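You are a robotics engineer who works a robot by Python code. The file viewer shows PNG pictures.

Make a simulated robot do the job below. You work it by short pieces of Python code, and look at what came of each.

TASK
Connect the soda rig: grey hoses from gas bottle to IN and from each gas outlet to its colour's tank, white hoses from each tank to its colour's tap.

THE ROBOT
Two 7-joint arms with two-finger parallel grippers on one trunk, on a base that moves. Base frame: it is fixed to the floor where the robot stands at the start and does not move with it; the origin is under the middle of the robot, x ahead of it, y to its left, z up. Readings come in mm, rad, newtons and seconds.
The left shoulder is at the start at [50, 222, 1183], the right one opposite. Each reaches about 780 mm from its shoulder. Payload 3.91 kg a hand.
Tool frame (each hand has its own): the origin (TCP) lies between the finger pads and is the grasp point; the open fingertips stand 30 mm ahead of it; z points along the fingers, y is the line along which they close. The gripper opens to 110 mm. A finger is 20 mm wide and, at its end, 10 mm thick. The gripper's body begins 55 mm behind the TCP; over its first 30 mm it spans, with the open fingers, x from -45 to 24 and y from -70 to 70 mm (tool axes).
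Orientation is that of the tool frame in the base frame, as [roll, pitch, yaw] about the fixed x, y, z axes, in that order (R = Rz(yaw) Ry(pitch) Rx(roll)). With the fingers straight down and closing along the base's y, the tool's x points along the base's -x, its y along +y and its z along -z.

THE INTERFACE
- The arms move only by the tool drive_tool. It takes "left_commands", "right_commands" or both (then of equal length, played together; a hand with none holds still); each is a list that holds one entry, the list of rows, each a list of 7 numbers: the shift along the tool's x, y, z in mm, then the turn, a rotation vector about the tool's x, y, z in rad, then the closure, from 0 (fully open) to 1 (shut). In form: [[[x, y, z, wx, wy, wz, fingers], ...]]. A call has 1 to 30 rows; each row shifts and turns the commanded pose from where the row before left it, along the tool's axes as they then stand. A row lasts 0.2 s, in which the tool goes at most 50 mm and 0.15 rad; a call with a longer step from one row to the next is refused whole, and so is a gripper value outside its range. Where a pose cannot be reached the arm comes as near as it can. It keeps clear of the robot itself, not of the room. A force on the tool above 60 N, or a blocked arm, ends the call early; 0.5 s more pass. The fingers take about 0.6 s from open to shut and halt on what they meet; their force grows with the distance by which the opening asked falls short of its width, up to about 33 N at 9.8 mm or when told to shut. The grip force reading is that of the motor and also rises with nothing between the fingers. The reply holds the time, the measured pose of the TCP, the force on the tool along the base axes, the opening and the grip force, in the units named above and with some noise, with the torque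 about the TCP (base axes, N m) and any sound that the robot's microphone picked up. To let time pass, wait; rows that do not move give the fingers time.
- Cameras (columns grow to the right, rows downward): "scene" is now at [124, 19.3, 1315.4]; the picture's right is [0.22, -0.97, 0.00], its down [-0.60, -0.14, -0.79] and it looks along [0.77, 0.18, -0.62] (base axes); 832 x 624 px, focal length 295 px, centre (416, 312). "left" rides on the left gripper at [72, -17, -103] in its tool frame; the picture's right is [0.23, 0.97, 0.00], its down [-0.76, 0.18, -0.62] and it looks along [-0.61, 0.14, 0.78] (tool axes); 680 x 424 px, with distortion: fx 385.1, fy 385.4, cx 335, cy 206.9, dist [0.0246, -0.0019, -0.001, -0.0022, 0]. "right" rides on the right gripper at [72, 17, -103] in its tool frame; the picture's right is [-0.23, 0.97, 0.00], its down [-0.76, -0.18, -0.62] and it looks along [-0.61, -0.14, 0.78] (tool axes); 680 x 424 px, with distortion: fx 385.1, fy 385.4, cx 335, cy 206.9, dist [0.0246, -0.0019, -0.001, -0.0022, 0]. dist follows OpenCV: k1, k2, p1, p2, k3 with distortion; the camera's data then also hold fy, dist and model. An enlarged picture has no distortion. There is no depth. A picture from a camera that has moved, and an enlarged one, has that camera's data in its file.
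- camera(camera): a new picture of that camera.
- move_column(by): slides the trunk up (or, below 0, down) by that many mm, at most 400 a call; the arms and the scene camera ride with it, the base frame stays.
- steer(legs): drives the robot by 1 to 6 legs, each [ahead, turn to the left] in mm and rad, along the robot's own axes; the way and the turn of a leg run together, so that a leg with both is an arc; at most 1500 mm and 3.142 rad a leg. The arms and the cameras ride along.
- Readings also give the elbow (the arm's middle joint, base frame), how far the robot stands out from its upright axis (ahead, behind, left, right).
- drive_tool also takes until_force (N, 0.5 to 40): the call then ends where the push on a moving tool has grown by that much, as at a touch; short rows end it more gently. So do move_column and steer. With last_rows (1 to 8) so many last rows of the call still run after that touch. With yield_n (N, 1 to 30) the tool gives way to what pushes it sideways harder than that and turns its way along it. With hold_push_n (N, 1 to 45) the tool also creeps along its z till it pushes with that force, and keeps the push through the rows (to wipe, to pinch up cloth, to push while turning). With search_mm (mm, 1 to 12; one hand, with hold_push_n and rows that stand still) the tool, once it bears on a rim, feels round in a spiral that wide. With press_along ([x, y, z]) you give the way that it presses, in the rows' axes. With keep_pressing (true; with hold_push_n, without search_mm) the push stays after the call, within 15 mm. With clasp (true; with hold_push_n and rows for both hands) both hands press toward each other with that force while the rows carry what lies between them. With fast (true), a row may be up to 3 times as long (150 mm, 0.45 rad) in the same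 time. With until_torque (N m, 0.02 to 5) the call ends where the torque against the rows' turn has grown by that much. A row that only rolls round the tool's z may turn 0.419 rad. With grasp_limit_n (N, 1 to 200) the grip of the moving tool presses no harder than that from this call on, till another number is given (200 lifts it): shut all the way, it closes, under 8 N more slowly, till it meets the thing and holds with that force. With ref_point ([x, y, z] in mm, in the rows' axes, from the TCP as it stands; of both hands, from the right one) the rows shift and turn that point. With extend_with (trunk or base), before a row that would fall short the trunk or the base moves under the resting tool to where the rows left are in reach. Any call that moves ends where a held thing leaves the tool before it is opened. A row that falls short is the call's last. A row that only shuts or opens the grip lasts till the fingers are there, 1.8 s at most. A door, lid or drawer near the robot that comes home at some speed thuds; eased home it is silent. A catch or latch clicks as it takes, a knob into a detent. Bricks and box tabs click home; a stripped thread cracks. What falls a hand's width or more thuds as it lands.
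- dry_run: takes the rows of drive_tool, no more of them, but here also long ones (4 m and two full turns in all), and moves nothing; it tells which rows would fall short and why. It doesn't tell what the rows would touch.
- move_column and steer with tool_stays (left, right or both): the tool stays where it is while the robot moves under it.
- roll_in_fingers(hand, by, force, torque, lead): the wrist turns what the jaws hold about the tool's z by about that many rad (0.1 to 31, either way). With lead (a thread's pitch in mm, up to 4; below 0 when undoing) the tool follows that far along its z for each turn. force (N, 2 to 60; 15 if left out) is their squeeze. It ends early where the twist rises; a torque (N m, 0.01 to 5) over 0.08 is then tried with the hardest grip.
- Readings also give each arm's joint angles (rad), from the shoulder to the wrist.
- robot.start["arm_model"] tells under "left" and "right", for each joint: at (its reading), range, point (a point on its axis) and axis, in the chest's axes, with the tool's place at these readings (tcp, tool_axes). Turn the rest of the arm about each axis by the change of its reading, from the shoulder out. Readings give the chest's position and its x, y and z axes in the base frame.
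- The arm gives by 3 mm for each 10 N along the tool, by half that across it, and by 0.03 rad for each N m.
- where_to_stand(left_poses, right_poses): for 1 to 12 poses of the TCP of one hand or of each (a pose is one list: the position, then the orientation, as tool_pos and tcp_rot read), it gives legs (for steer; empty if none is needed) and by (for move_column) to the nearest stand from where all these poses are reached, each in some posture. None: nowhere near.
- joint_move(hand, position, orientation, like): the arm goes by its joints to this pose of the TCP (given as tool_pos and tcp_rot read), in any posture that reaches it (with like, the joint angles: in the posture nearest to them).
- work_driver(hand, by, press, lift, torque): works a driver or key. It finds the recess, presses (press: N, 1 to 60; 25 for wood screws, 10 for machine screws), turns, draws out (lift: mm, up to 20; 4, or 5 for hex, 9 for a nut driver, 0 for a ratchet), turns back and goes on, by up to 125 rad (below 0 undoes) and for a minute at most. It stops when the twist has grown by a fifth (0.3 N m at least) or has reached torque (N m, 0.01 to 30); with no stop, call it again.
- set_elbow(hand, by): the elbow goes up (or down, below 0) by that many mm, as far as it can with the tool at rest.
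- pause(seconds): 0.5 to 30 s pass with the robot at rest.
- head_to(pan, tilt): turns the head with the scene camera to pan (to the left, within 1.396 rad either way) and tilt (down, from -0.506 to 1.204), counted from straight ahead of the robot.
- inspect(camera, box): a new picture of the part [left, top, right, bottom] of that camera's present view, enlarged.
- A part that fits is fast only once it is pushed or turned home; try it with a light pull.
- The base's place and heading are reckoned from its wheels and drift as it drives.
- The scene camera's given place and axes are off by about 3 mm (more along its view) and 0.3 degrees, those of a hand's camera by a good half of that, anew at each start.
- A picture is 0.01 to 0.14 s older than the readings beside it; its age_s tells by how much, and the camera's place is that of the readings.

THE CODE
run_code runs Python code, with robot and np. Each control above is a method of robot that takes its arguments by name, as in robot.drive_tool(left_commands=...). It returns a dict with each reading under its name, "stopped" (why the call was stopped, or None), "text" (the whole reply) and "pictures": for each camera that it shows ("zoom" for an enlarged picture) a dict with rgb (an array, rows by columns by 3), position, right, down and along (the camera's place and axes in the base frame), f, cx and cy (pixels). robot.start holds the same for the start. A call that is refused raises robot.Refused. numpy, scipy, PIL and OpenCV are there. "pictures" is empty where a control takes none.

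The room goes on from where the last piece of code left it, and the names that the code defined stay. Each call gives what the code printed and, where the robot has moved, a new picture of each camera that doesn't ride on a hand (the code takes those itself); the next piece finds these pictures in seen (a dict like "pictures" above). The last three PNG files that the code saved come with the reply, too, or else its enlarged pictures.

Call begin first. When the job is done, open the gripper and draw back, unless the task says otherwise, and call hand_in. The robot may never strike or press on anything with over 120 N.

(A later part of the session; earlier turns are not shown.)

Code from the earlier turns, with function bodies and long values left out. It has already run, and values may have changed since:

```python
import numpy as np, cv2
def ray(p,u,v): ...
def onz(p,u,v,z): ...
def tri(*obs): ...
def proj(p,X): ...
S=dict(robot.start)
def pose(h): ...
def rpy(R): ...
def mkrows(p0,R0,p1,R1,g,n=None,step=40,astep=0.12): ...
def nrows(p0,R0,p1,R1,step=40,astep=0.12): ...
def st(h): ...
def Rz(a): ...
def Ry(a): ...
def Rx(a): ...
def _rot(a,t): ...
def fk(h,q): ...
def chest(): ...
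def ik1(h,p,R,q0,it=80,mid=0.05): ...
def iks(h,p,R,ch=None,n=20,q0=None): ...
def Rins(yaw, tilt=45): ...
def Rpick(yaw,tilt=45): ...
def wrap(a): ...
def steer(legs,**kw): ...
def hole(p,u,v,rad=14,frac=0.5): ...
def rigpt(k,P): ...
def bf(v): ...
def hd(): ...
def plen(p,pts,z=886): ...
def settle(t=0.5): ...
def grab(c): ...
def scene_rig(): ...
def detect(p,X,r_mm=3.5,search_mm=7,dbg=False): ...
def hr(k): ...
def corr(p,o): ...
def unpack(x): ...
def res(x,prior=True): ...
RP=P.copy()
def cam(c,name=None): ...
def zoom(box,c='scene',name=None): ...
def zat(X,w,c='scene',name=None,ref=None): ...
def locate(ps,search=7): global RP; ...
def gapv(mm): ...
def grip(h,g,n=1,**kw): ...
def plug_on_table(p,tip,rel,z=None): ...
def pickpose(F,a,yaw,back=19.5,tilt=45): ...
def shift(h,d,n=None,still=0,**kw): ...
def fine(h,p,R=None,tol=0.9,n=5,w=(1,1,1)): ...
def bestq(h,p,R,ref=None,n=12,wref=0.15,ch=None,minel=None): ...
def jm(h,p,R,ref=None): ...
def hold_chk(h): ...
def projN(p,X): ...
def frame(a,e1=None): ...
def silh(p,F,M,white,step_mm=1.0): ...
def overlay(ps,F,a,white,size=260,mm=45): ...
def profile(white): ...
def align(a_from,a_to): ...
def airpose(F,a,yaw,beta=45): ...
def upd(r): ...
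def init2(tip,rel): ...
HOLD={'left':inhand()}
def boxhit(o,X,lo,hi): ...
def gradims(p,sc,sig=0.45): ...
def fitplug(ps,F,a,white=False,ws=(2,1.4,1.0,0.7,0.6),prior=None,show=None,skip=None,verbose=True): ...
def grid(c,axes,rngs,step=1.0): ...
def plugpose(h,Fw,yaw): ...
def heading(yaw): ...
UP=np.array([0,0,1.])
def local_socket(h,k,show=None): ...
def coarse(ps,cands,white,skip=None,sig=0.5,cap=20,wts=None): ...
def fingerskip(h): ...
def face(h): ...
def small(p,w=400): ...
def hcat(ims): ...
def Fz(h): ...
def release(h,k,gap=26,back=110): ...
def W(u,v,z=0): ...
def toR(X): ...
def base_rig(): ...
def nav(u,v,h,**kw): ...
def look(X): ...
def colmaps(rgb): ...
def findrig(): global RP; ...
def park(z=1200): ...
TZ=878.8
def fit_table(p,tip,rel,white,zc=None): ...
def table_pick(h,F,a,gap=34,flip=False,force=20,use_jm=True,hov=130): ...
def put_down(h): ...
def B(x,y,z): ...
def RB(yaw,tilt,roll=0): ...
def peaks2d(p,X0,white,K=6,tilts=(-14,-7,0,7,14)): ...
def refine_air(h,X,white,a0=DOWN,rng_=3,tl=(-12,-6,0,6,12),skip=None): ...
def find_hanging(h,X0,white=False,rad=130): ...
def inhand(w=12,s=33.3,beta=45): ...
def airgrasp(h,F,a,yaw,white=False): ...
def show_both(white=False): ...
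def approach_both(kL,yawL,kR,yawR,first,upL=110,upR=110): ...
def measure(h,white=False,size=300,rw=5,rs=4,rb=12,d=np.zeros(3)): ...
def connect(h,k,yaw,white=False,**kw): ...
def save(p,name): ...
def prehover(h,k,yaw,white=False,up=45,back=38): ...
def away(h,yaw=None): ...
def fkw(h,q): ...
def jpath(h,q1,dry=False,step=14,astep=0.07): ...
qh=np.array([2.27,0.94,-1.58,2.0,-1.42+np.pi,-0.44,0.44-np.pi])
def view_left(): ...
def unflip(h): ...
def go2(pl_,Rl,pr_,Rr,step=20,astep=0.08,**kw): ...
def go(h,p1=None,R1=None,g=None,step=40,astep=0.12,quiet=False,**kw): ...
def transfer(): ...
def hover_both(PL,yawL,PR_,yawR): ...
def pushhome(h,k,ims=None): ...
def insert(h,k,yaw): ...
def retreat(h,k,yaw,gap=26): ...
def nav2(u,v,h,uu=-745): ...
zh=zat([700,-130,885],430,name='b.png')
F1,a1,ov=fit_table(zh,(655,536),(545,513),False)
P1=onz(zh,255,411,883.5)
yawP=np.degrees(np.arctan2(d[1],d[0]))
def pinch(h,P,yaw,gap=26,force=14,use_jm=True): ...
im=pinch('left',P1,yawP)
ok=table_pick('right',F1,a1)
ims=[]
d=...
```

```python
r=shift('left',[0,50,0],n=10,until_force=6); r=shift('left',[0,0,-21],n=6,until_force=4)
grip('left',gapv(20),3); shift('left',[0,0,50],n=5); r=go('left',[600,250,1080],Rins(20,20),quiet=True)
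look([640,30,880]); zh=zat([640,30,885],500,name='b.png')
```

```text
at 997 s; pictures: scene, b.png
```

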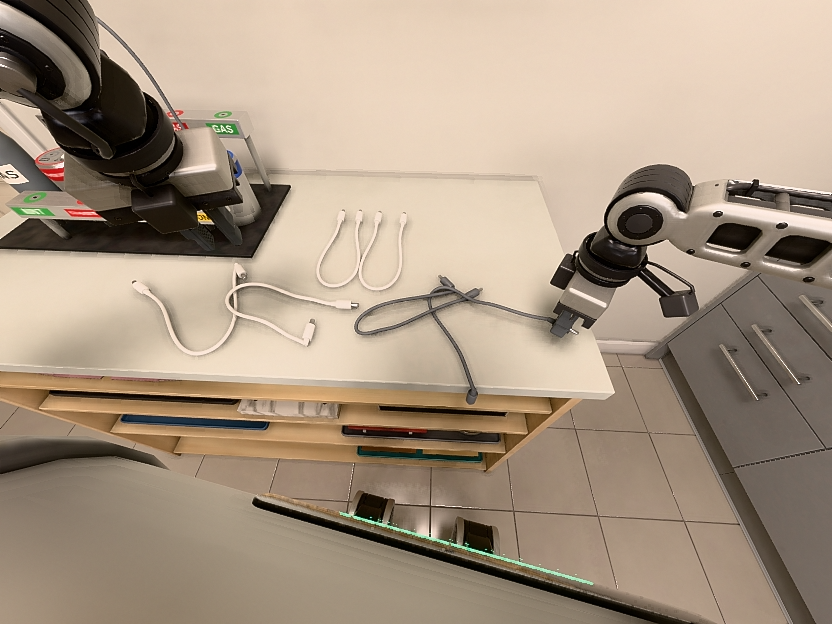

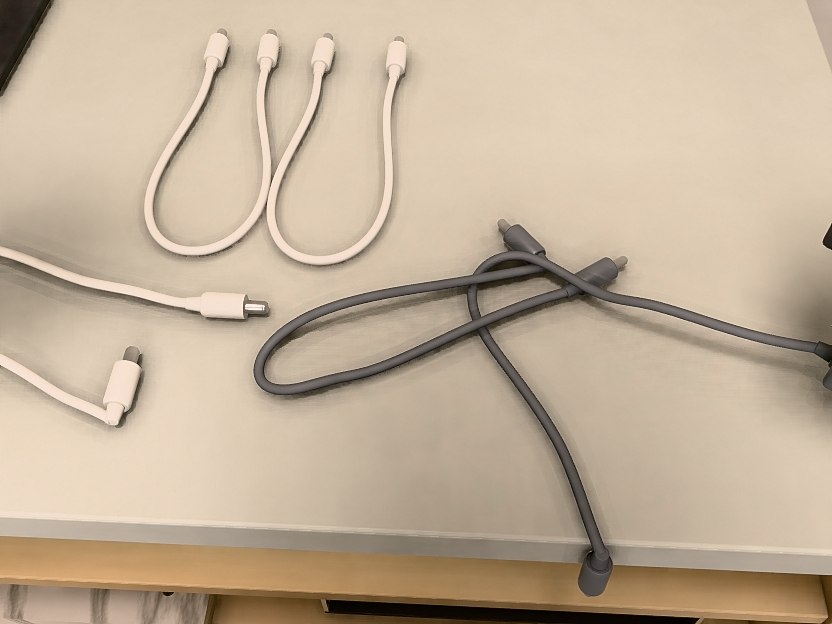

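```python
P1=onz(zh,345,301,883); d=onz(zh,312,312,882)-onz(zh,390,291,884); yawP=np.degrees(np.arctan2(d[1],d[0])); print(P1,yawP)
if yawP>80: yawP-=180
im=pinch('left',P1,yawP); r=shift('left',[0,0,6],n=2)
p,R=pose('right'); ims=[]
r=go('right',[700,-220,960],Rz(20)@R,step=8,until_force=6); ims.append(small(zat([680,-60,890],450),400))
r=shift('left',[-10,40,0],n=8,until_force=6)
r=go('right',[760,-230,1040],Rz(20)@R,step=8,until_force=6); ims.append(small(zat([680,-60,890],450),400))
save(hcat(ims+[im[:,260:]]),'a.png')
```

```text
[649.1  73.7 883. ] 108.64840171151843
left p [ 649.1   73.4 1039.4] z [-0.0, 0.0, -1.0] x [0.32, -0.95, -0.0] F [-0.4, -0.1, 0.5] gap 20.3 gf 0.1 q [1.9, 0.66, -1.83, 1.86, -1.34, 1.45, 0.1]
STOPPED: stopped in row 8 (left hand): the force on the tool changed by as much as was asked; the commanded pose now lies on the row's line, as far along as the tool got
touch 915.1
left p [648.5  73.4 915.2] z [-0.0, -0.01, -1.0] x [0.32, -0.95, 0.0] F [-1.6, 0.4, 3.1] gap 0.0 gf 8.4 q [1.69, 0.63, -1.97, 1.85, -1.56, 1.23, 0.15]
err 1.4 0.004 right p [ 699.1 -219.1  960.6] z [0.01, -0.0, -1.0] x [-0.26, -0.97, -0.0] F [0.5, 0.4, -0.2] gap 13.6 gf 19.9 q [1.53, 0.5, -1.61, 1.35, 1.54, -1.5, -0.65]
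err 0.9 0.002 right p [ 760.8 -230.  1039.5] z [0.01, -0.0, -1.0] x [-0.26, -0.97, -0.0] F [-1.1, 0.5, 0.0] gap 13.6 gf 20.3 q [1.66, 0.3, -1.56, 0.92, 1.61, -1.64, -0.89]
at 1022 s; pictures: scene, a.png
```

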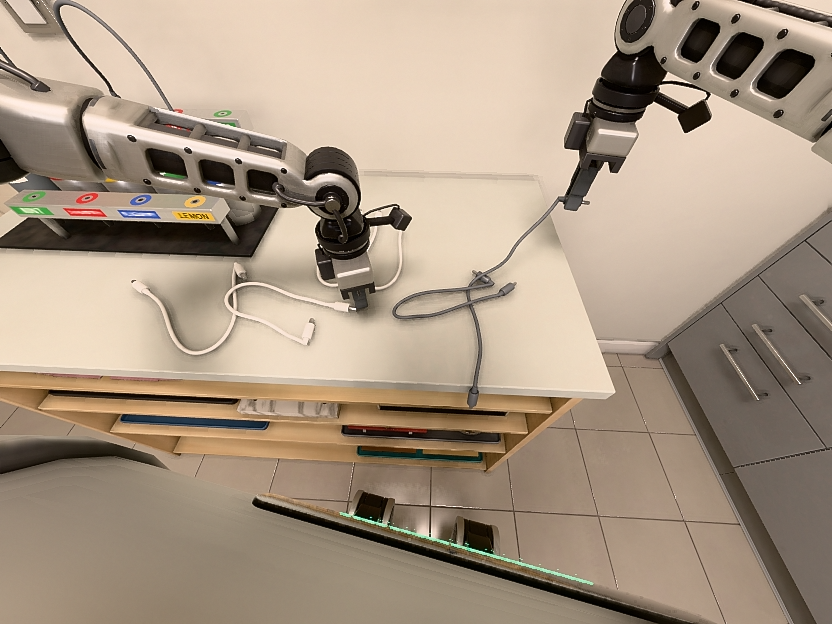

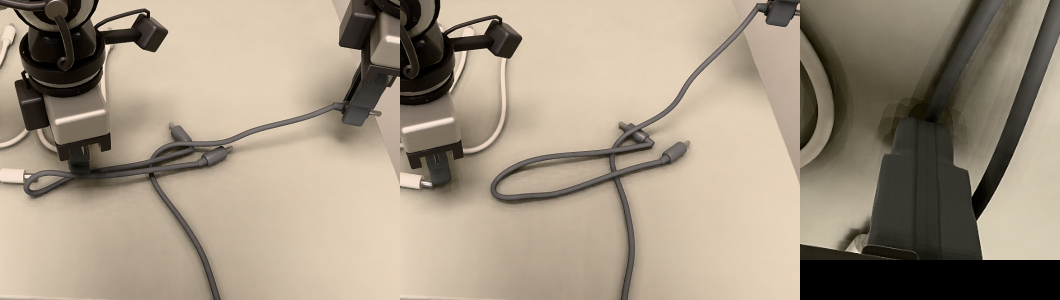

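```python
shift('left',[0,0,50],n=5); r=go('left',[600,220,1080],Rins(-30,20),g=gapv(26),quiet=True)
zh=zat([665,-20,885],280,name='b.png')
```

```text
at 1025 s; pictures: scene, b.png
```

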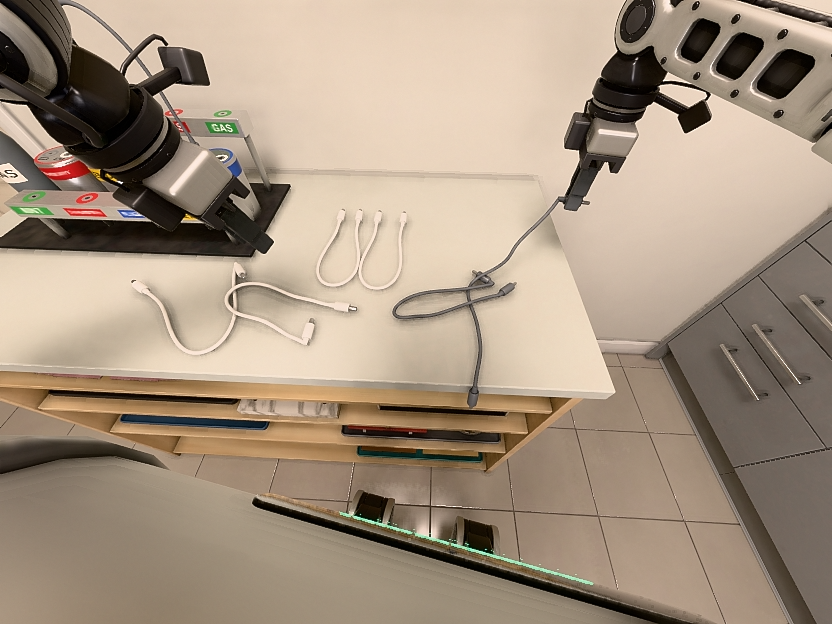

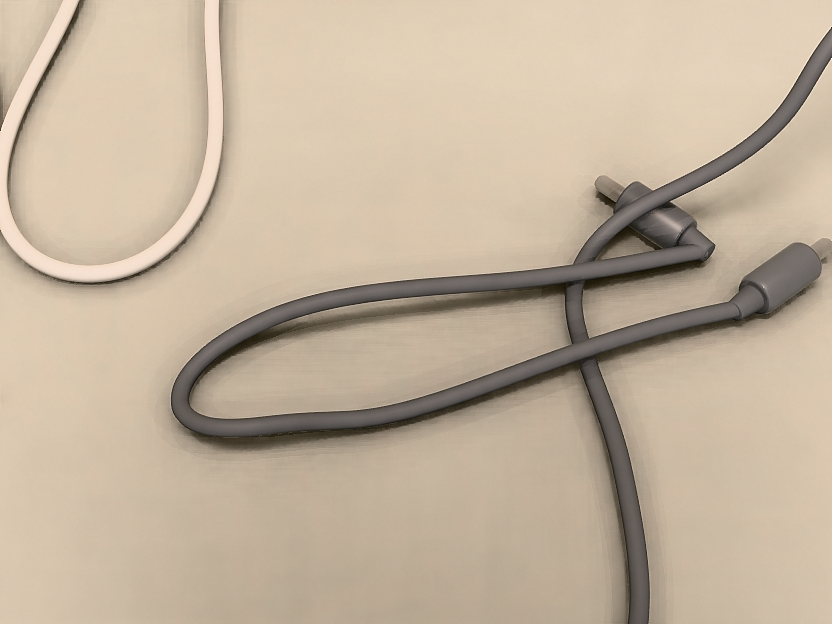

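```python
P1=onz(zh,370,293,886); d=onz(zh,430,287,886)-onz(zh,310,304,886); yawP=np.degrees(np.arctan2(d[1],d[0])); print(P1,yawP)
im=pinch('left',P1,yawP,gap=30); ims=[]
if 3<S['left_finger_gap']<8:
    r=shift('left',[0,0,10],n=2); r=shift('left',[-5,60,0],n=10,until_force=6); ims.append(small(zat([680,-60,890],450),400))
    p,R=pose('right'); r=go('right',[750,-230,1150],R,step=8,until_force=6); ims.append(small(zat([680,-60,890],450),400))
save(hcat(ims+[im]),'a.png')
```

```text
[672.2  -4.5 886. ] -78.33159909738019
left p [ 671.4   -4.5 1037.4] z [-0.0, 0.01, -1.0] x [0.2, -0.98, -0.0] F [-0.4, -0.1, -0.2] gap 25.7 gf 0.0 q [1.82, 0.4, -1.75, 1.59, -1.34, 1.49, -0.01]
STOPPED: stopped in row 8 (left hand): the force on the tool changed by as much as was asked; the commanded pose now lies on the row's line, as far along as the tool got
touch 910.7
left p [671.2  -4.  910.6] z [0.0, -0.0, -1.0] x [0.2, -0.98, 0.0] F [-0.2, 0.1, 5.7] gap 5.4 gf 14.8 q [1.61, 0.37, -1.89, 1.58, -1.54, 1.26, 0.02]
err 2.3 0.000 right p [ 747.8 -230.  1150.6] z [0.01, -0.0, -1.0] x [-0.26, -0.97, -0.0] F [0.1, 1.1, 0.1] gap 13.5 gf 20.1 q [1.83, 0.26, -1.47, 0.82, 1.64, -1.85, -0.93]
at 1046 s; pictures: scene, a.png
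```

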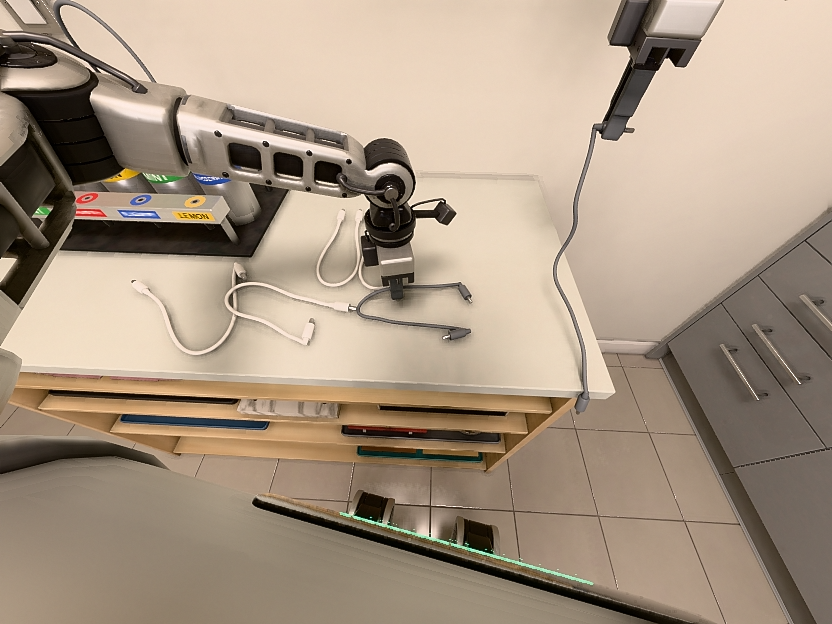

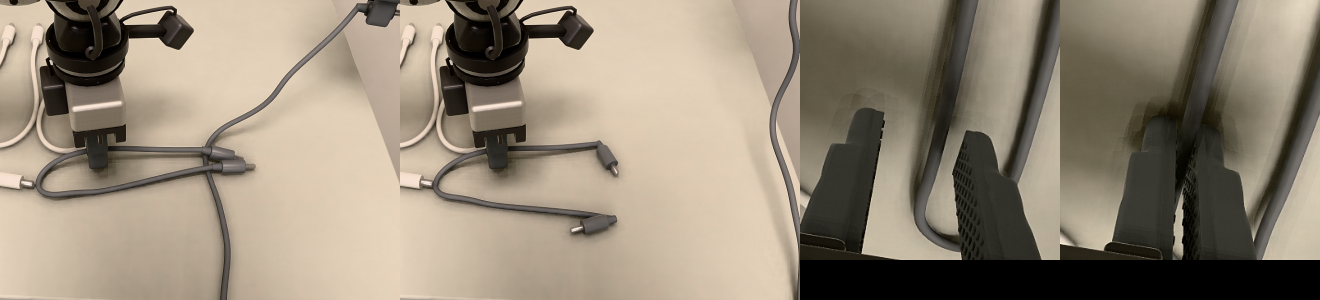

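```python
r=shift('left',[10,-20,0],n=4); r=shift('left',[0,0,-9],n=4,until_force=4); grip('left',gapv(20),3); shift('left',[0,0,50],n=5); go('left',B(400,280,1200),RB(0,45),g=gapv(44),quiet=True)
p,R=pose('right'); r=go('right',[640,-260,1170],R,step=12)
jpath('right',qh,dry=True)
```

```text
err 1.7 0.002 right p [ 640.7 -258.7 1169.1] z [0.01, -0.0, -1.0] x [-0.26, -0.97, -0.0] F [0.0, -0.1, -1.5] gap 13.5 gf 19.6 q [1.98, 0.66, -1.58, 1.48, 1.87, -1.83, -0.66]
[ 640.2 -257.  1169.4] [0.01, -0.0, -1.0] [-0.25, -0.97, -0.0]
[ 660.7 -235.7 1189.4] [0.24, 0.1, -0.96] [0.13, -0.99, -0.07]
[ 675.1 -212.2 1219. ] [0.45, 0.22, -0.87] [0.49, -0.87, 0.03]
[ 680.3 -187.1 1256.4] [0.61, 0.34, -0.71] [0.7, -0.66, 0.29]
[ 674.  -161.5 1299. ] [0.72, 0.46, -0.52] [0.69, -0.39, 0.61]
[ 654.6 -136.6 1343.7] [0.75, 0.58, -0.31] [0.46, -0.13, 0.88]
[ 621.9 -113.8 1387. ] [0.72, 0.69, -0.09] [0.06, 0.06, 1.0]
at 1056 s; pictures: scene
```

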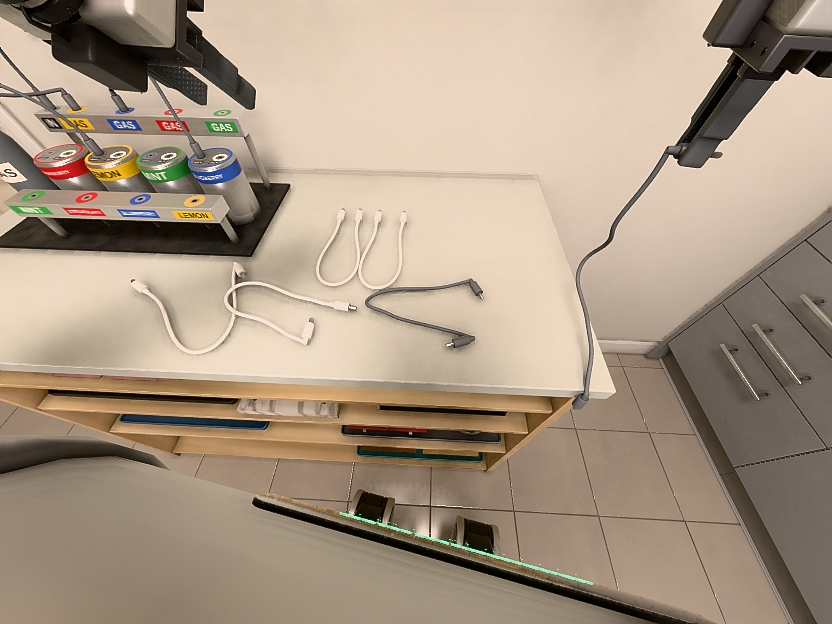

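```python
jpath('right',qh); hold_chk('right'); r=go('right',B(400,-120,1390),RB(55,85),step=12,astep=0.06,quiet=True)
nav2(-725,-60,0); findrig(); print(np.array(base_rig()))
go('left',W(-190,230,1200),Rins(RP[3]-20,75),g=0.0); settle()
look(W(0,150,1080)); zs=zat(W(20,170,1100),380,name='a.png'); pl=cam('left','l.png')
```

```text
right p [ 621.4 -116.7 1389.1] z [0.72, 0.69, -0.08] x [0.05, 0.07, 1.0] F [-0.3, -0.3, -0.4] gap 13.6 gf 20.0 q [1.85, 0.88, -1.06, 2.0, 1.53, -0.71, -2.68]
base [137.8, 34.8, -0.199] chest [139.8, 35.9, 1180.7]
base [124.3, 520.8, -0.012] chest [126.4, 522.2, 1180.4]
in rig frame [-769.6  -65.5    0.7]
base [174.5, 519.0, -0.013] chest [170.0, 521.9, 1182.0]
coarse rig [882.4 556.5   1.8  -2.4] score 5.8
rig [881.48, 558.08, 1.81, -2.06] 14 rms 0.07
[-707.9  -61.4    1.3]
err 2.6 0.004 left p [ 699.3  795.6 1197.6] z [0.9, -0.36, -0.26] x [0.24, -0.09, 0.97] F [0.0, 0.5, -0.3] gap 109.8 gf 0.1 q [1.87, 1.39, -1.66, 2.07, -2.08, 0.52, 0.68]
at 1089 s; pictures: scene, a.png, l.png
```

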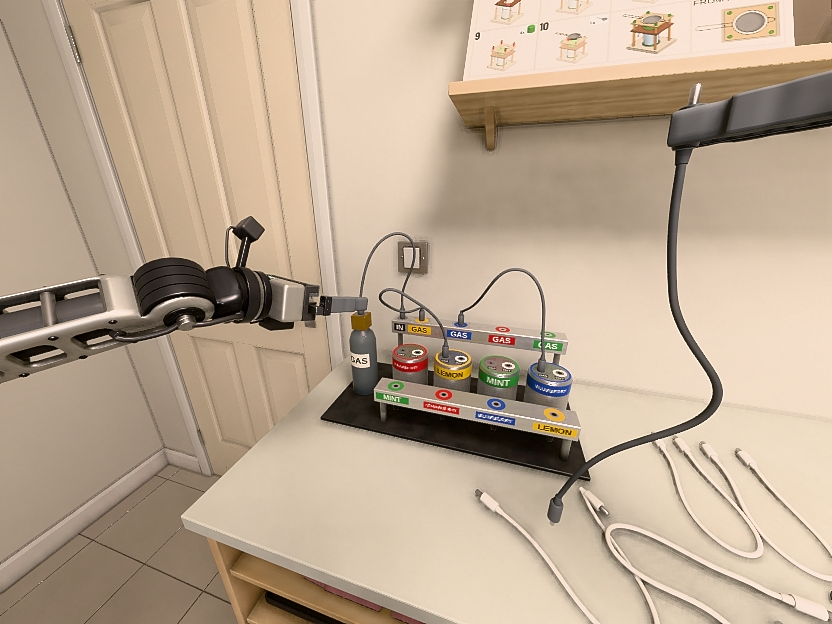

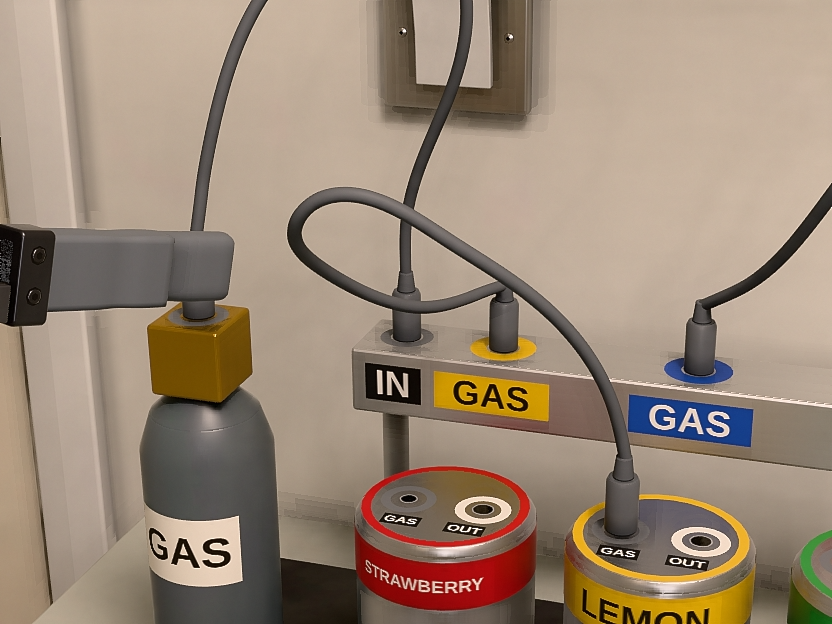

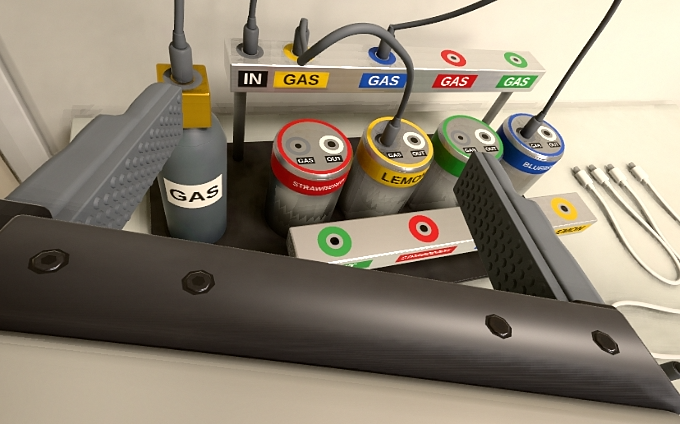

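```python
def dens(pts,n=40):
    pts=np.array(pts,float); return np.vstack([pts[i]+(pts[i+1]-pts[i])*t for i in range(len(pts)-1) for t in np.linspace(0,1,n,endpoint=False)])
def curve3(p1,pts1,p2,pts2):
    D=dens(pts2); j0=0
    for uv in pts1:
        rs=[tri((p1,*uv),(p2,*q)) for q in D[j0:]]; e=np.array([r[1][0] for r in rs]); c=np.nonzero(e<=max(e.min()+0.3,0.8))[0]; j=c[0]
        print(uv,toR(rs[j][0]),rs[j][1]); j0+=j
curve3(zs,[(622,440),(605,380),(560,320),(500,270),(420,222),(350,195),(305,208),(294,240),(330,272),(400,305),(450,302)],pl,[(397,115),(408,85),(402,52),(388,36),(370,28),(350,29),(335,35),(318,47),(306,60),(303,45),(302,20),(297,30)])
```

```text
(622, 440) [   1.8   69.4 1057.2] [0.6, 0.6]
(605, 380) [  -5.1   76.6 1087.8] [0.6, 0.6]
(560, 320) [ -16.    94.4 1117.3] [0.7, 0.7]
(500, 270) [ -34.4  115.5 1143.3] [0.8, 0.8]
(420, 222) [ -55.7  142.1 1167.5] [0.8, 0.8]
(350, 195) [ -83.2  160.1 1184.6] [0.8, 0.8]
(305, 208) [ -65.2  185.5 1173.7] [0.8, 0.8]
(294, 240) [ -57.2  194.3 1157.1] [0.8, 0.8]
(330, 272) [ -33.8  188.8 1136.3] [0.8, 0.8]
(400, 305) [   8.5  173.2 1107.8] [0.6, 0.6]
(450, 302) [  51.6  163.9 1093.5] [0.8, 0.8]
at 1089 s; pictures: none, as the robot has not moved
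```

```python
go('left',W(-260,300,1230),Rins(RP[3]-30,75),quiet=True)
r=steer([[42,0]]); findrig()
go('left',W(-190,320,1200),Rins(RP[3]-45,95),quiet=True); settle()
look(W(0,150,1080)); zs=zat(W(20,170,1100),380); pl=cam('left'); save(hcat([small(zs,560),pl['rgb']]),'a.png')
```

```text
base [210.9, 519.9, -0.014] chest [212.9, 522.4, 1181.5]
coarse rig [881.5 558.1   1.8  -2.1] score 6.3
rig [881.43, 557.71, 1.81, -2.1] 14 rms 0.06
at 1100 s; pictures: scene, a.png
```

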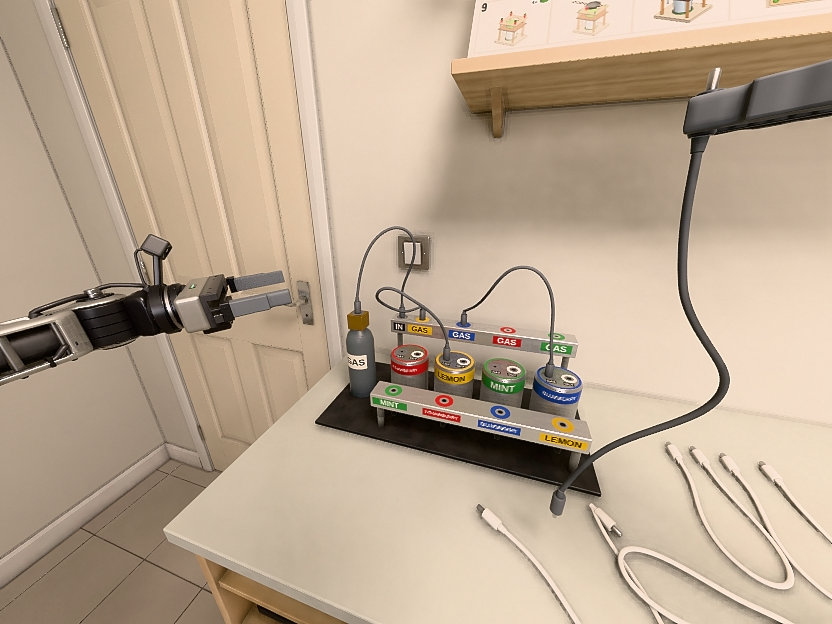

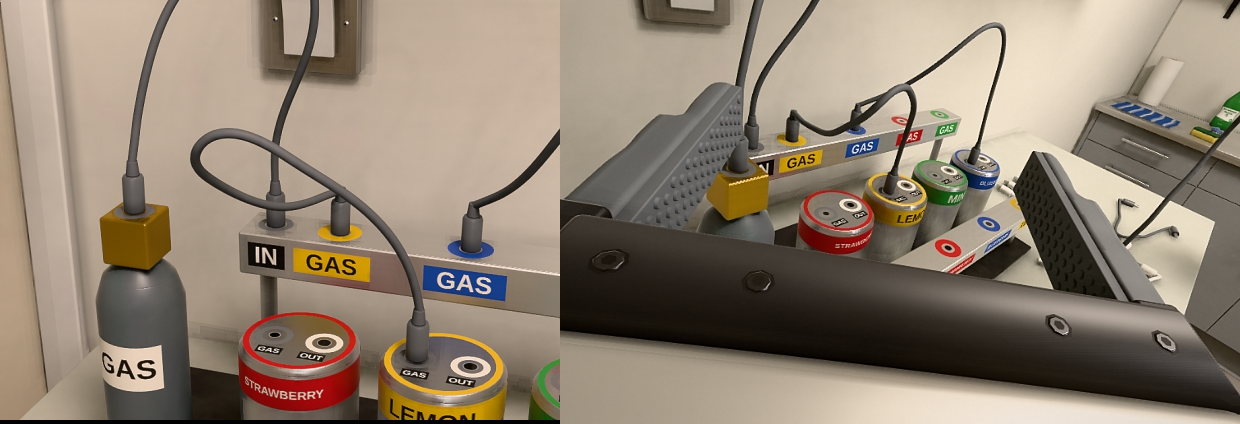

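```python
k=832/560
curve3(zs,[(u*k,v*k) for u,v in [(410,270),(385,228),(345,190),(300,163),(260,142),(228,134),(204,142),(196,162),(215,182),(250,200),(290,205)]],pl,[(333,172),(343,145),(352,118),(353,100),(348,89),(341,86),(330,92),(318,103),(305,118),(292,128),(275,133),(252,128),(234,112)])
```

```text
(609.1428571428571, 401.14285714285717) [  -5.8   73.8 1080.2] [0.7, 0.7]
(572.0, 338.74285714285713) [ -18.3   87.9 1112.4] [0.6, 0.6]
(512.5714285714286, 282.2857142857143) [ -33.9  109.3 1140.3] [0.8, 0.8]
(445.7142857142857, 242.17142857142858) [ -48.3  132.5 1159.6] [0.7, 0.7]
(386.2857142857143, 210.9714285714286) [ -58.   153.2 1173.2] [0.8, 0.8]
(338.74285714285713, 199.0857142857143) [ -68.3  168.4 1179.5] [0.8, 0.8]
(303.0857142857143, 210.9714285714286) [ -62.4  185.8 1173. ] [0.8, 0.8]
(291.2, 240.68571428571428) [ -57.   194.  1158.1] [0.8, 0.8]
(319.42857142857144, 270.40000000000003) [ -41.   189.5 1140.4] [0.8, 0.8]
(371.42857142857144, 297.14285714285717) [ -11.5  178.8 1118.9] [0.8, 0.8]
(430.8571428571429, 304.57142857142856) [   9.5  159.3 1108.3] [0.7, 0.7]
at 1100 s; pictures: none, as the robot has not moved
```

```python
Rg=Rins(RP[3]-12,82); ap=W(-57,192,1157); zt=Rg[:,2]
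go('left',ap-zt*90,Rg,g=gapv(40),quiet=True); go('left',ap-zt*45,Rg,step=15,quiet=True); ims=[cam('left')['rgb'][0:300,180:480]]
go('left',ap-zt*10,Rg,step=8,quiet=True); ims.append(cam('left')['rgb'][0:300,180:480])
grip('left',gapv(14),3); grip('left',1.0,grasp_limit_n=8); st('left'); ims.append(cam('left')['rgb'][0:300,180:480])
save(hcat(ims),'b.png')
if 3<S['left_finger_gap']<8:
    r=go('left',W(-15,150,1215),Rins(RP[3]-12,82)@Rz(-25),step=8,astep=0.05,until_force=4,quiet=True)
    if not r['stopped']: r=go('left',W(55,108,1228),Rins(RP[3]-10,82)@Rz(-45),step=8,astep=0.05,until_force=4)
    save(small(zat(W(20,130,1130),450),600),'a.png')
```

```text
left p [ 820.4  752.9 1157.7] z [0.96, -0.24, -0.14] x [0.14, -0.03, 0.99] F [-0.3, 0.8, 1.0] gap 5.1 gf 29.1 q [2.05, 1.02, -2.17, 1.89, 0.03, -0.55, -1.31]
STOPPED: stopped in row 7 (left hand): the force on the tool changed by as much as was asked; the commanded pose now lies on the row's line, as far along as the tool got
err 43.4 0.192 left p [ 903.9  685.3 1218.7] z [0.97, -0.22, -0.14] x [0.23, 0.52, 0.82] F [-1.4, -1.5, -4.3] gap 5.5 gf 8.1 q [1.96, 0.68, -1.95, 1.49, 0.4, -0.53, -1.0]
at 1117 s; pictures: scene, b.png, a.png
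```

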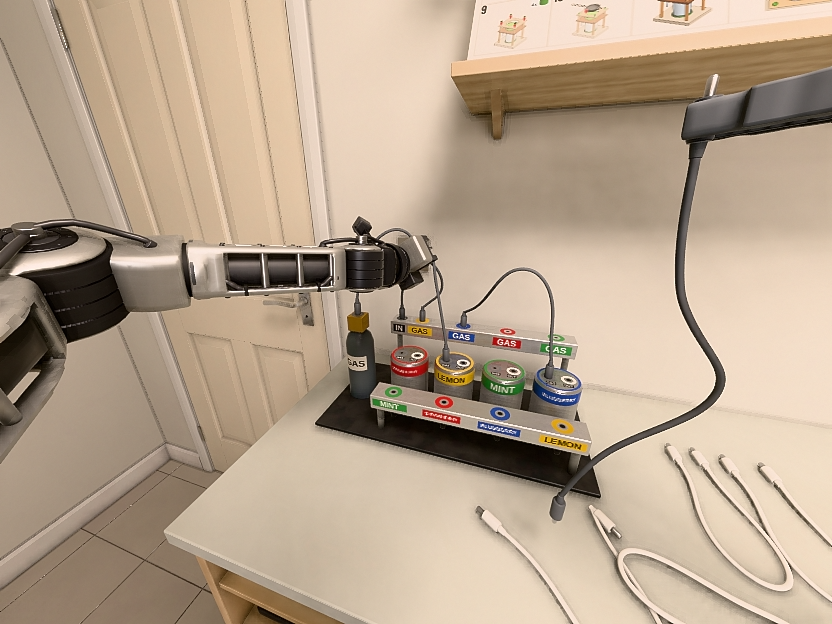

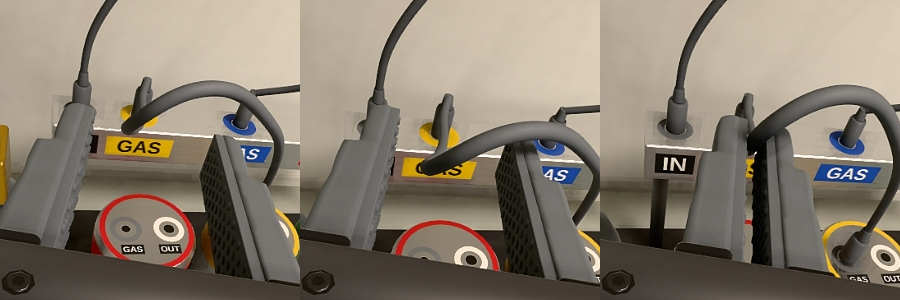

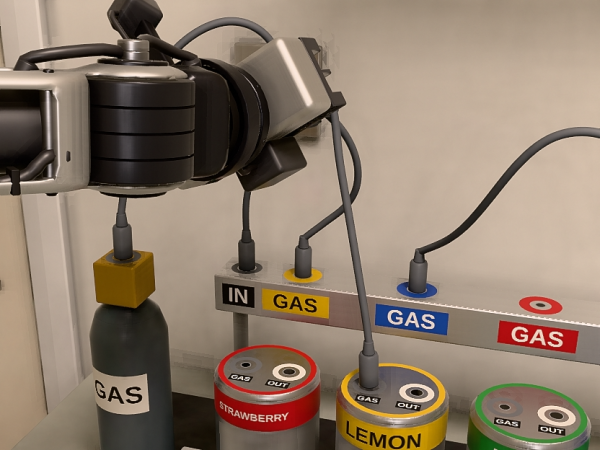

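```python
r=go('left',W(15,125,1195),Rins(RP[3]-10,82)@Rz(0),step=8,astep=0.05); print(S['left_ft_force'])
r=go('left',W(50,110,1195),Rins(RP[3]-10,82)@Rz(35),step=8,astep=0.05,until_force=3)
if not r['stopped']: r=go('left',W(85,95,1175),Rins(RP[3]-10,80)@Rz(45),step=8,astep=0.05,until_force=3)
save(hcat([small(zat(W(20,130,1130),450),560),cam('left')['rgb']]),'a.png')
```

```text
err 1.9 0.004 left p [ 900.1  683.  1196.4] z [0.97, -0.21, -0.14] x [0.14, -0.03, 0.99] F [0.0, 0.1, 0.6] gap 5.4 gf 8.6 q [2.03, 0.63, -2.14, 1.52, 0.25, -0.54, -1.31]
[0.0, 0.1, 0.6]
err 1.4 0.005 left p [ 936.1  667.  1194.8] z [0.97, -0.21, -0.14] x [-0.01, -0.58, 0.81] F [-0.9, -0.2, -0.5] gap 5.4 gf 7.6 q [2.02, 0.47, -2.23, 1.31, 0.22, -0.44, -1.79]
err 2.4 0.004 left p [ 971.9  650.3 1175.9] z [0.96, -0.2, -0.17] x [-0.03, -0.72, 0.7] F [0.4, -0.2, 0.9] gap 5.4 gf 8.1 q [1.93, 0.33, -2.25, 1.06, 0.34, -0.35, -2.03]
at 1126 s; pictures: scene, a.png
```

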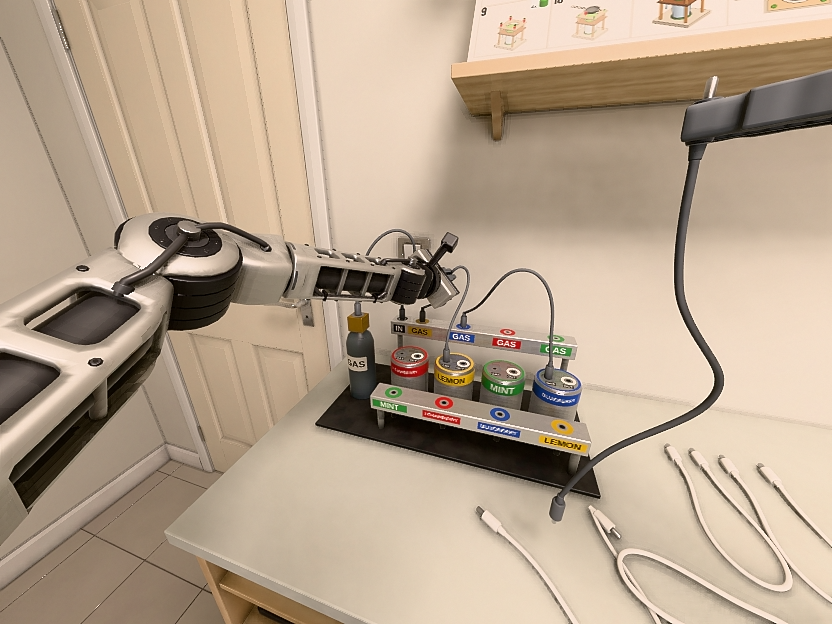

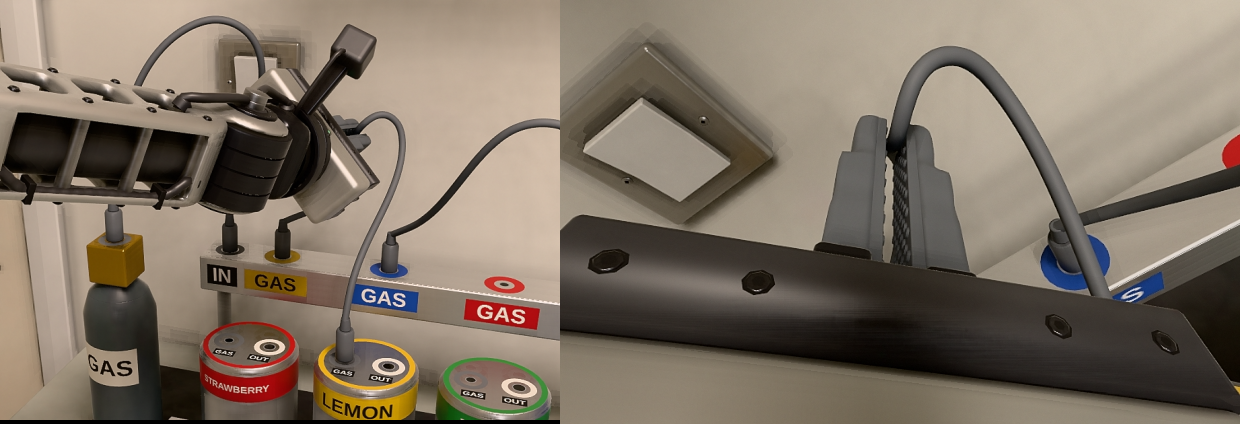

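```python
r=go('left',W(120,95,1160),Rins(RP[3]-10,80)@Rz(45),step=6,astep=0.05,until_force=3)
grip('left',gapv(24),3); p,R=pose('left'); r=shift('left',-R[:,2]*120+UP*15,n=14,until_force=4); r=shift('left',-R[:,2]*120+UP*15,n=8,until_force=4)
go('left',B(380,330,1200),RB(0,60),quiet=True); settle(1)
save(small(zat(W(20,60,1110),560),700),'a.png'); st('left')
```

```text
err 2.5 0.006 left p [1003.7  646.4 1158.8] z [0.96, -0.2, -0.17] x [-0.02, -0.72, 0.7] F [0.5, -0.2, 0.9] gap 5.4 gf 7.8 q [1.83, 0.21, -2.28, 0.78, 0.38, -0.21, -2.04]
left p [ 596.7  843.2 1197.5] z [0.87, -0.02, -0.5] x [0.5, -0.01, 0.87] F [0.9, -0.3, -0.3] gap 23.6 gf 0.0 q [2.57, 1.72, -1.97, 2.5, 1.21, -1.3, -2.31]
at 1143 s; pictures: scene, a.png
```

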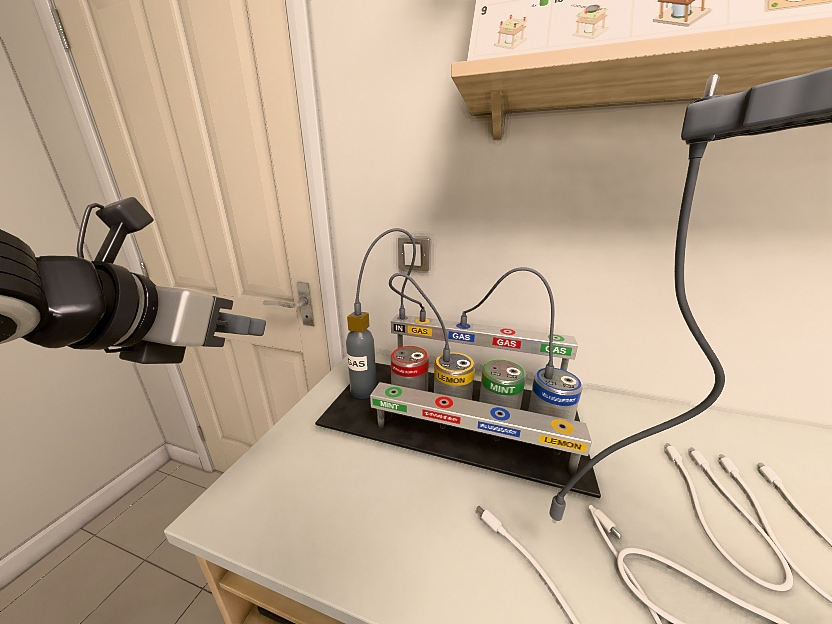

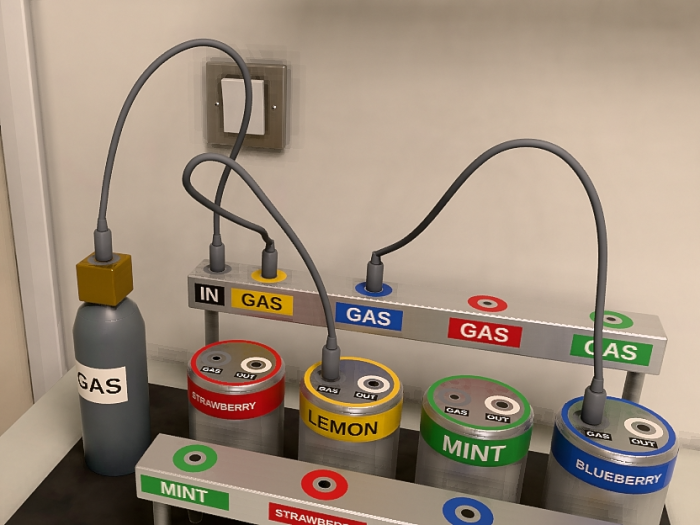

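```python
r=steer([[-75,0]]); unflip('left')
go('right',B(430,-80,1390),RB(55,85),step=8,quiet=True)
view_left(); F,a=find_hanging('left',B(420,-30,990),rad=160)
```

```text
base [141.4, 520.5, -0.014] chest [141.2, 522.7, 1184.9]
left p [ 568.   876.2 1202.2] z [0.71, -0.01, -0.71] x [0.71, -0.01, 0.71] F [1.1, 1.0, 0.4] gap 23.6 gf 0.1 q [1.62, 1.49, -1.02, 2.15, -1.72, 1.44, 0.65]
found [591.7 479.2 981. ] score 1.94
plug F [591.2 478.7 968.3] a [0.007, -0.006, -1.0] inl [1.0, 0.99]
at 1160 s; pictures: scene, a.png
```

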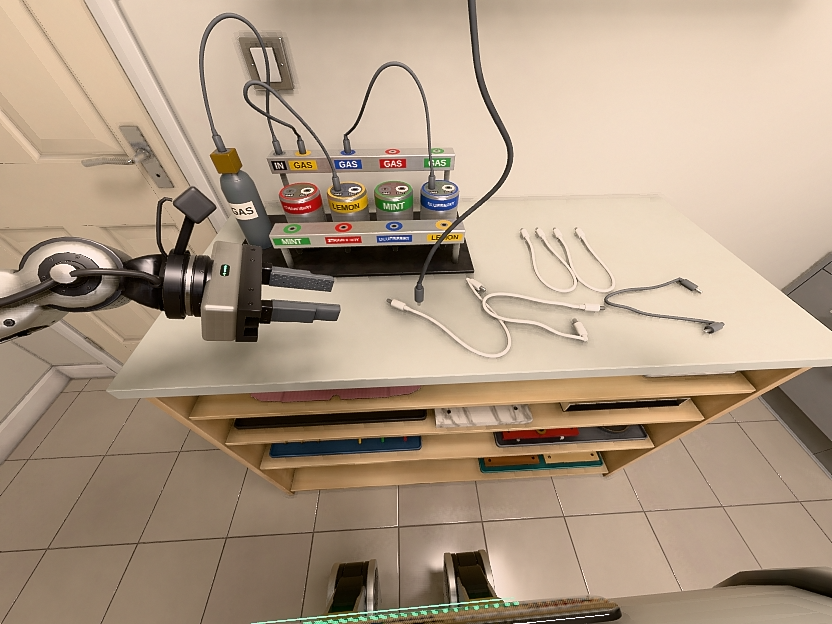

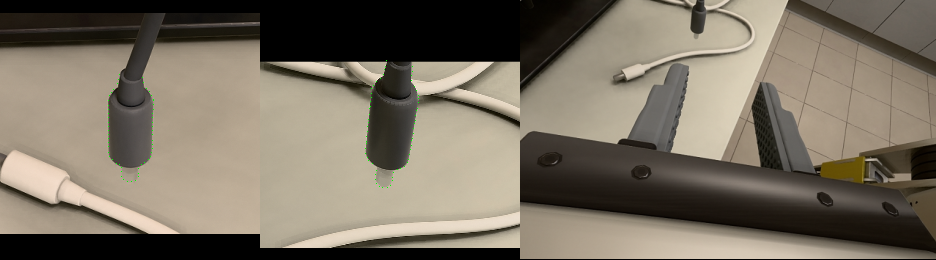

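```python
ok=airgrasp('left',F,a,hd()-50); print(ok)
if ok:
    ok=transfer()
    if ok: F,a=find_hanging('right',B(460,-10,1010),rad=170)
```

```text
moved [-2.2  0.7] score 1.00
 moved [0.7 0.8] score 1.00
left p [ 581.2  489.7 1002. ] z [0.45, -0.55, -0.7] x [0.44, -0.54, 0.71] F [0.0, 0.8, 0.2] gap 12.8 gf 32.9 q [1.31, 0.56, -1.47, 2.04, -2.28, 1.0, 0.73]
in hand [-14.7   0.7  33.1]
True
right p [ 555.6  156.3 1199.5] z [0.71, -0.01, -0.71] x [0.71, -0.01, 0.71] F [0.2, 1.4, 0.7] gap 44.6 gf 0.0 q [1.11, 1.48, -0.52, 2.17, -1.75, 1.46, 0.65]
found [643.5 490.  943.1] score 1.71
plug F [643.2 486.4 929.9] a [-0.018, -0.245, -0.969] inl [1.0, 0.93]
at 1204 s; pictures: scene, a.png
```

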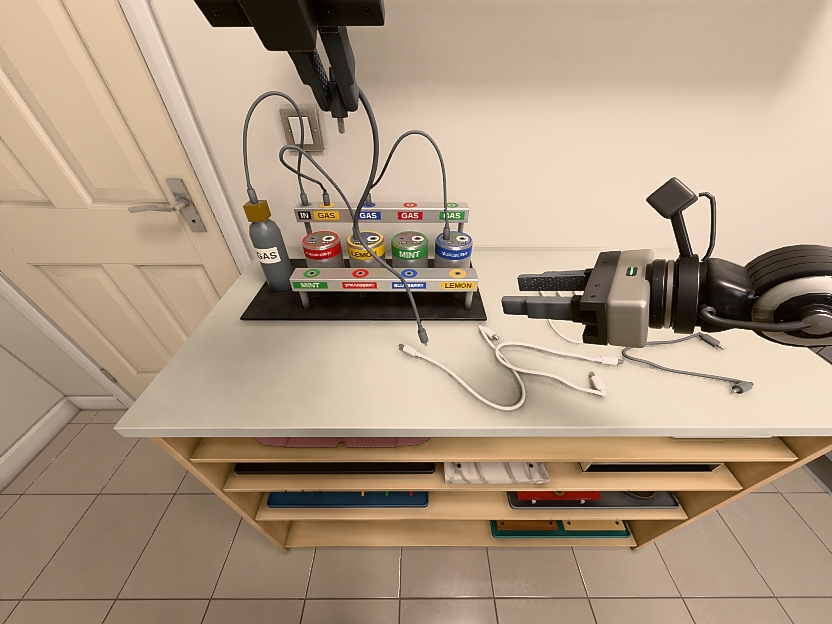

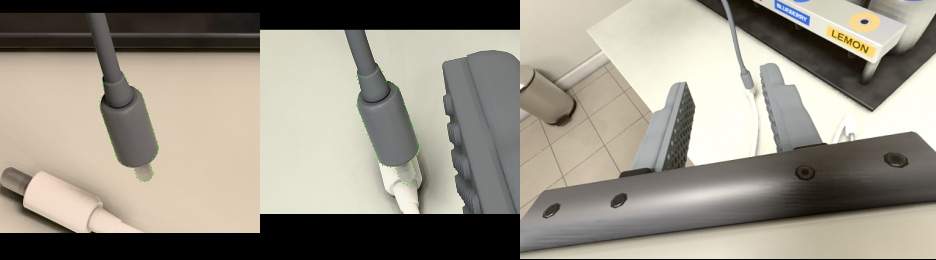

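```python
ok=airgrasp('right',F,a,hd()+35); print(ok)
if ok: show_both()
```

```text
moved [1.5 1.5] score 0.76
right p [634.2 488.3 963.7] z [0.57, 0.22, -0.79] x [0.6, 0.55, 0.58] F [0.3, 0.1, 0.3] gap 13.0 gf 32.6 q [1.03, 0.44, -1.18, 1.89, -2.51, 1.42, 0.57]
in hand [-14.2   1.9  32.6]
True
left in hand [-13.6  -2.2  32.3] beta 52.6 ay 0.013 w 14.9 clear 4.2 score 0.40 [0.72, 0.85] 
right in hand [-13.6  -0.5  29.3] beta 44.5 ay 0.022 w 11.0 clear 2.0 score 0.43 [0.98, 0.62]
at 1223 s; pictures: scene, a.png
```

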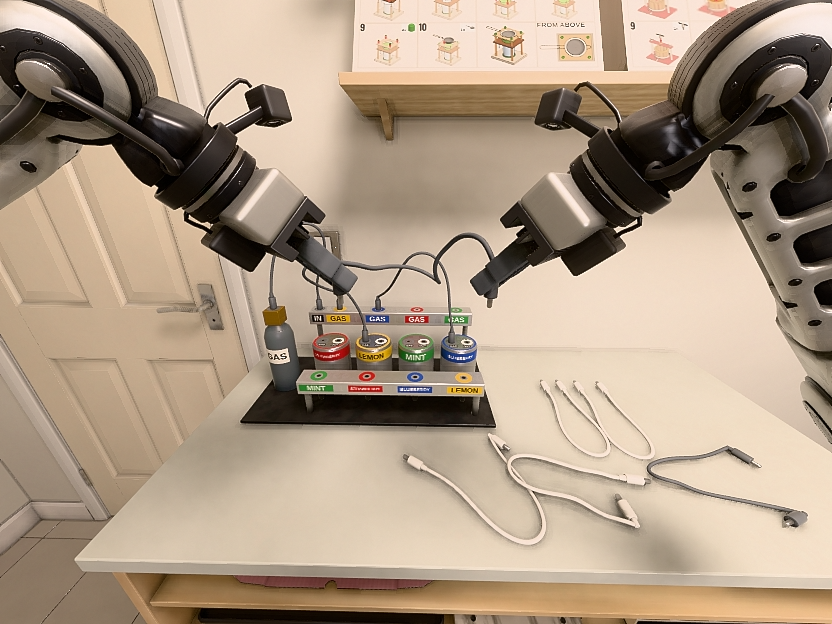

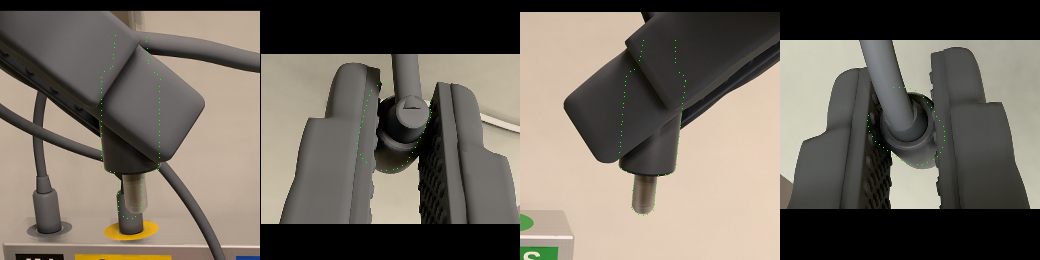

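```python
def archpose(h,theta,yaw=90,x=440,z=1120,L=392):
    s=1 if h=='left' else -1; th=np.radians(theta); ch=L*np.sin(th)/th
    Ft,at=HOLD[h]; beta=np.degrees(np.arctan2(-at[0],at[2])); C=Rz(hd())
    R=C@Rx(s*(90-theta))@Rins(-s*yaw,beta); a=R@at
    F=B(x,s*ch/2,z)+a*36; return F-R@Ft,R
def arch(theta,yaw,z=1120,**kw):
    pL,RL=archpose('left',theta,yaw,z=z,**kw); pR,RR=archpose('right',theta,yaw,z=z,**kw); return go2(pL,RL,pR,RR,step=12,astep=0.06)
for h in('left','right'):
    for th,yw in((25,75),(60,70)):
        p,R=archpose(h,th,yw); s=bestq(h,p,R,n=1); print(h,th,p,R@HOLD[h][1],s and np.round(s['q'],2).tolist())
ims=[]
ok=arch(60,65,z=1160); ok=ok and arch(22,75); ims.append(small(cam('scene'),416))
ok=ok and arch(45,70) and arch(70,60,z=1160); ims.append(small(cam('scene'),416))
ok=ok and arch(90,45,z=1250); save(hcat(ims),'a.png'); print(ok)
```

```text
left 25 [ 576.8  716.7 1132.2] [ 0.   0.9 -0.4] [2.25, 0.71, -1.99, 1.91, -1.37, 1.57, -0.35]
left 60 [ 575.1  693.3 1122.9] [-0.   0.5 -0.9] [1.55, 1.01, -1.18, 2.02, -1.47, 1.46, -0.28]
right 25 [ 576.1  315.6 1127.5] [ 0.  -0.9 -0.4] [2.32, 0.57, -2.12, 1.86, -1.34, 1.57, -0.33]
right 60 [ 575.6  340.9 1120.5] [ 0.  -0.5 -0.9] [1.64, 0.91, -1.27, 1.96, -1.5, 1.57, -0.23]
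True
at 1235 s; pictures: scene, a.png
```

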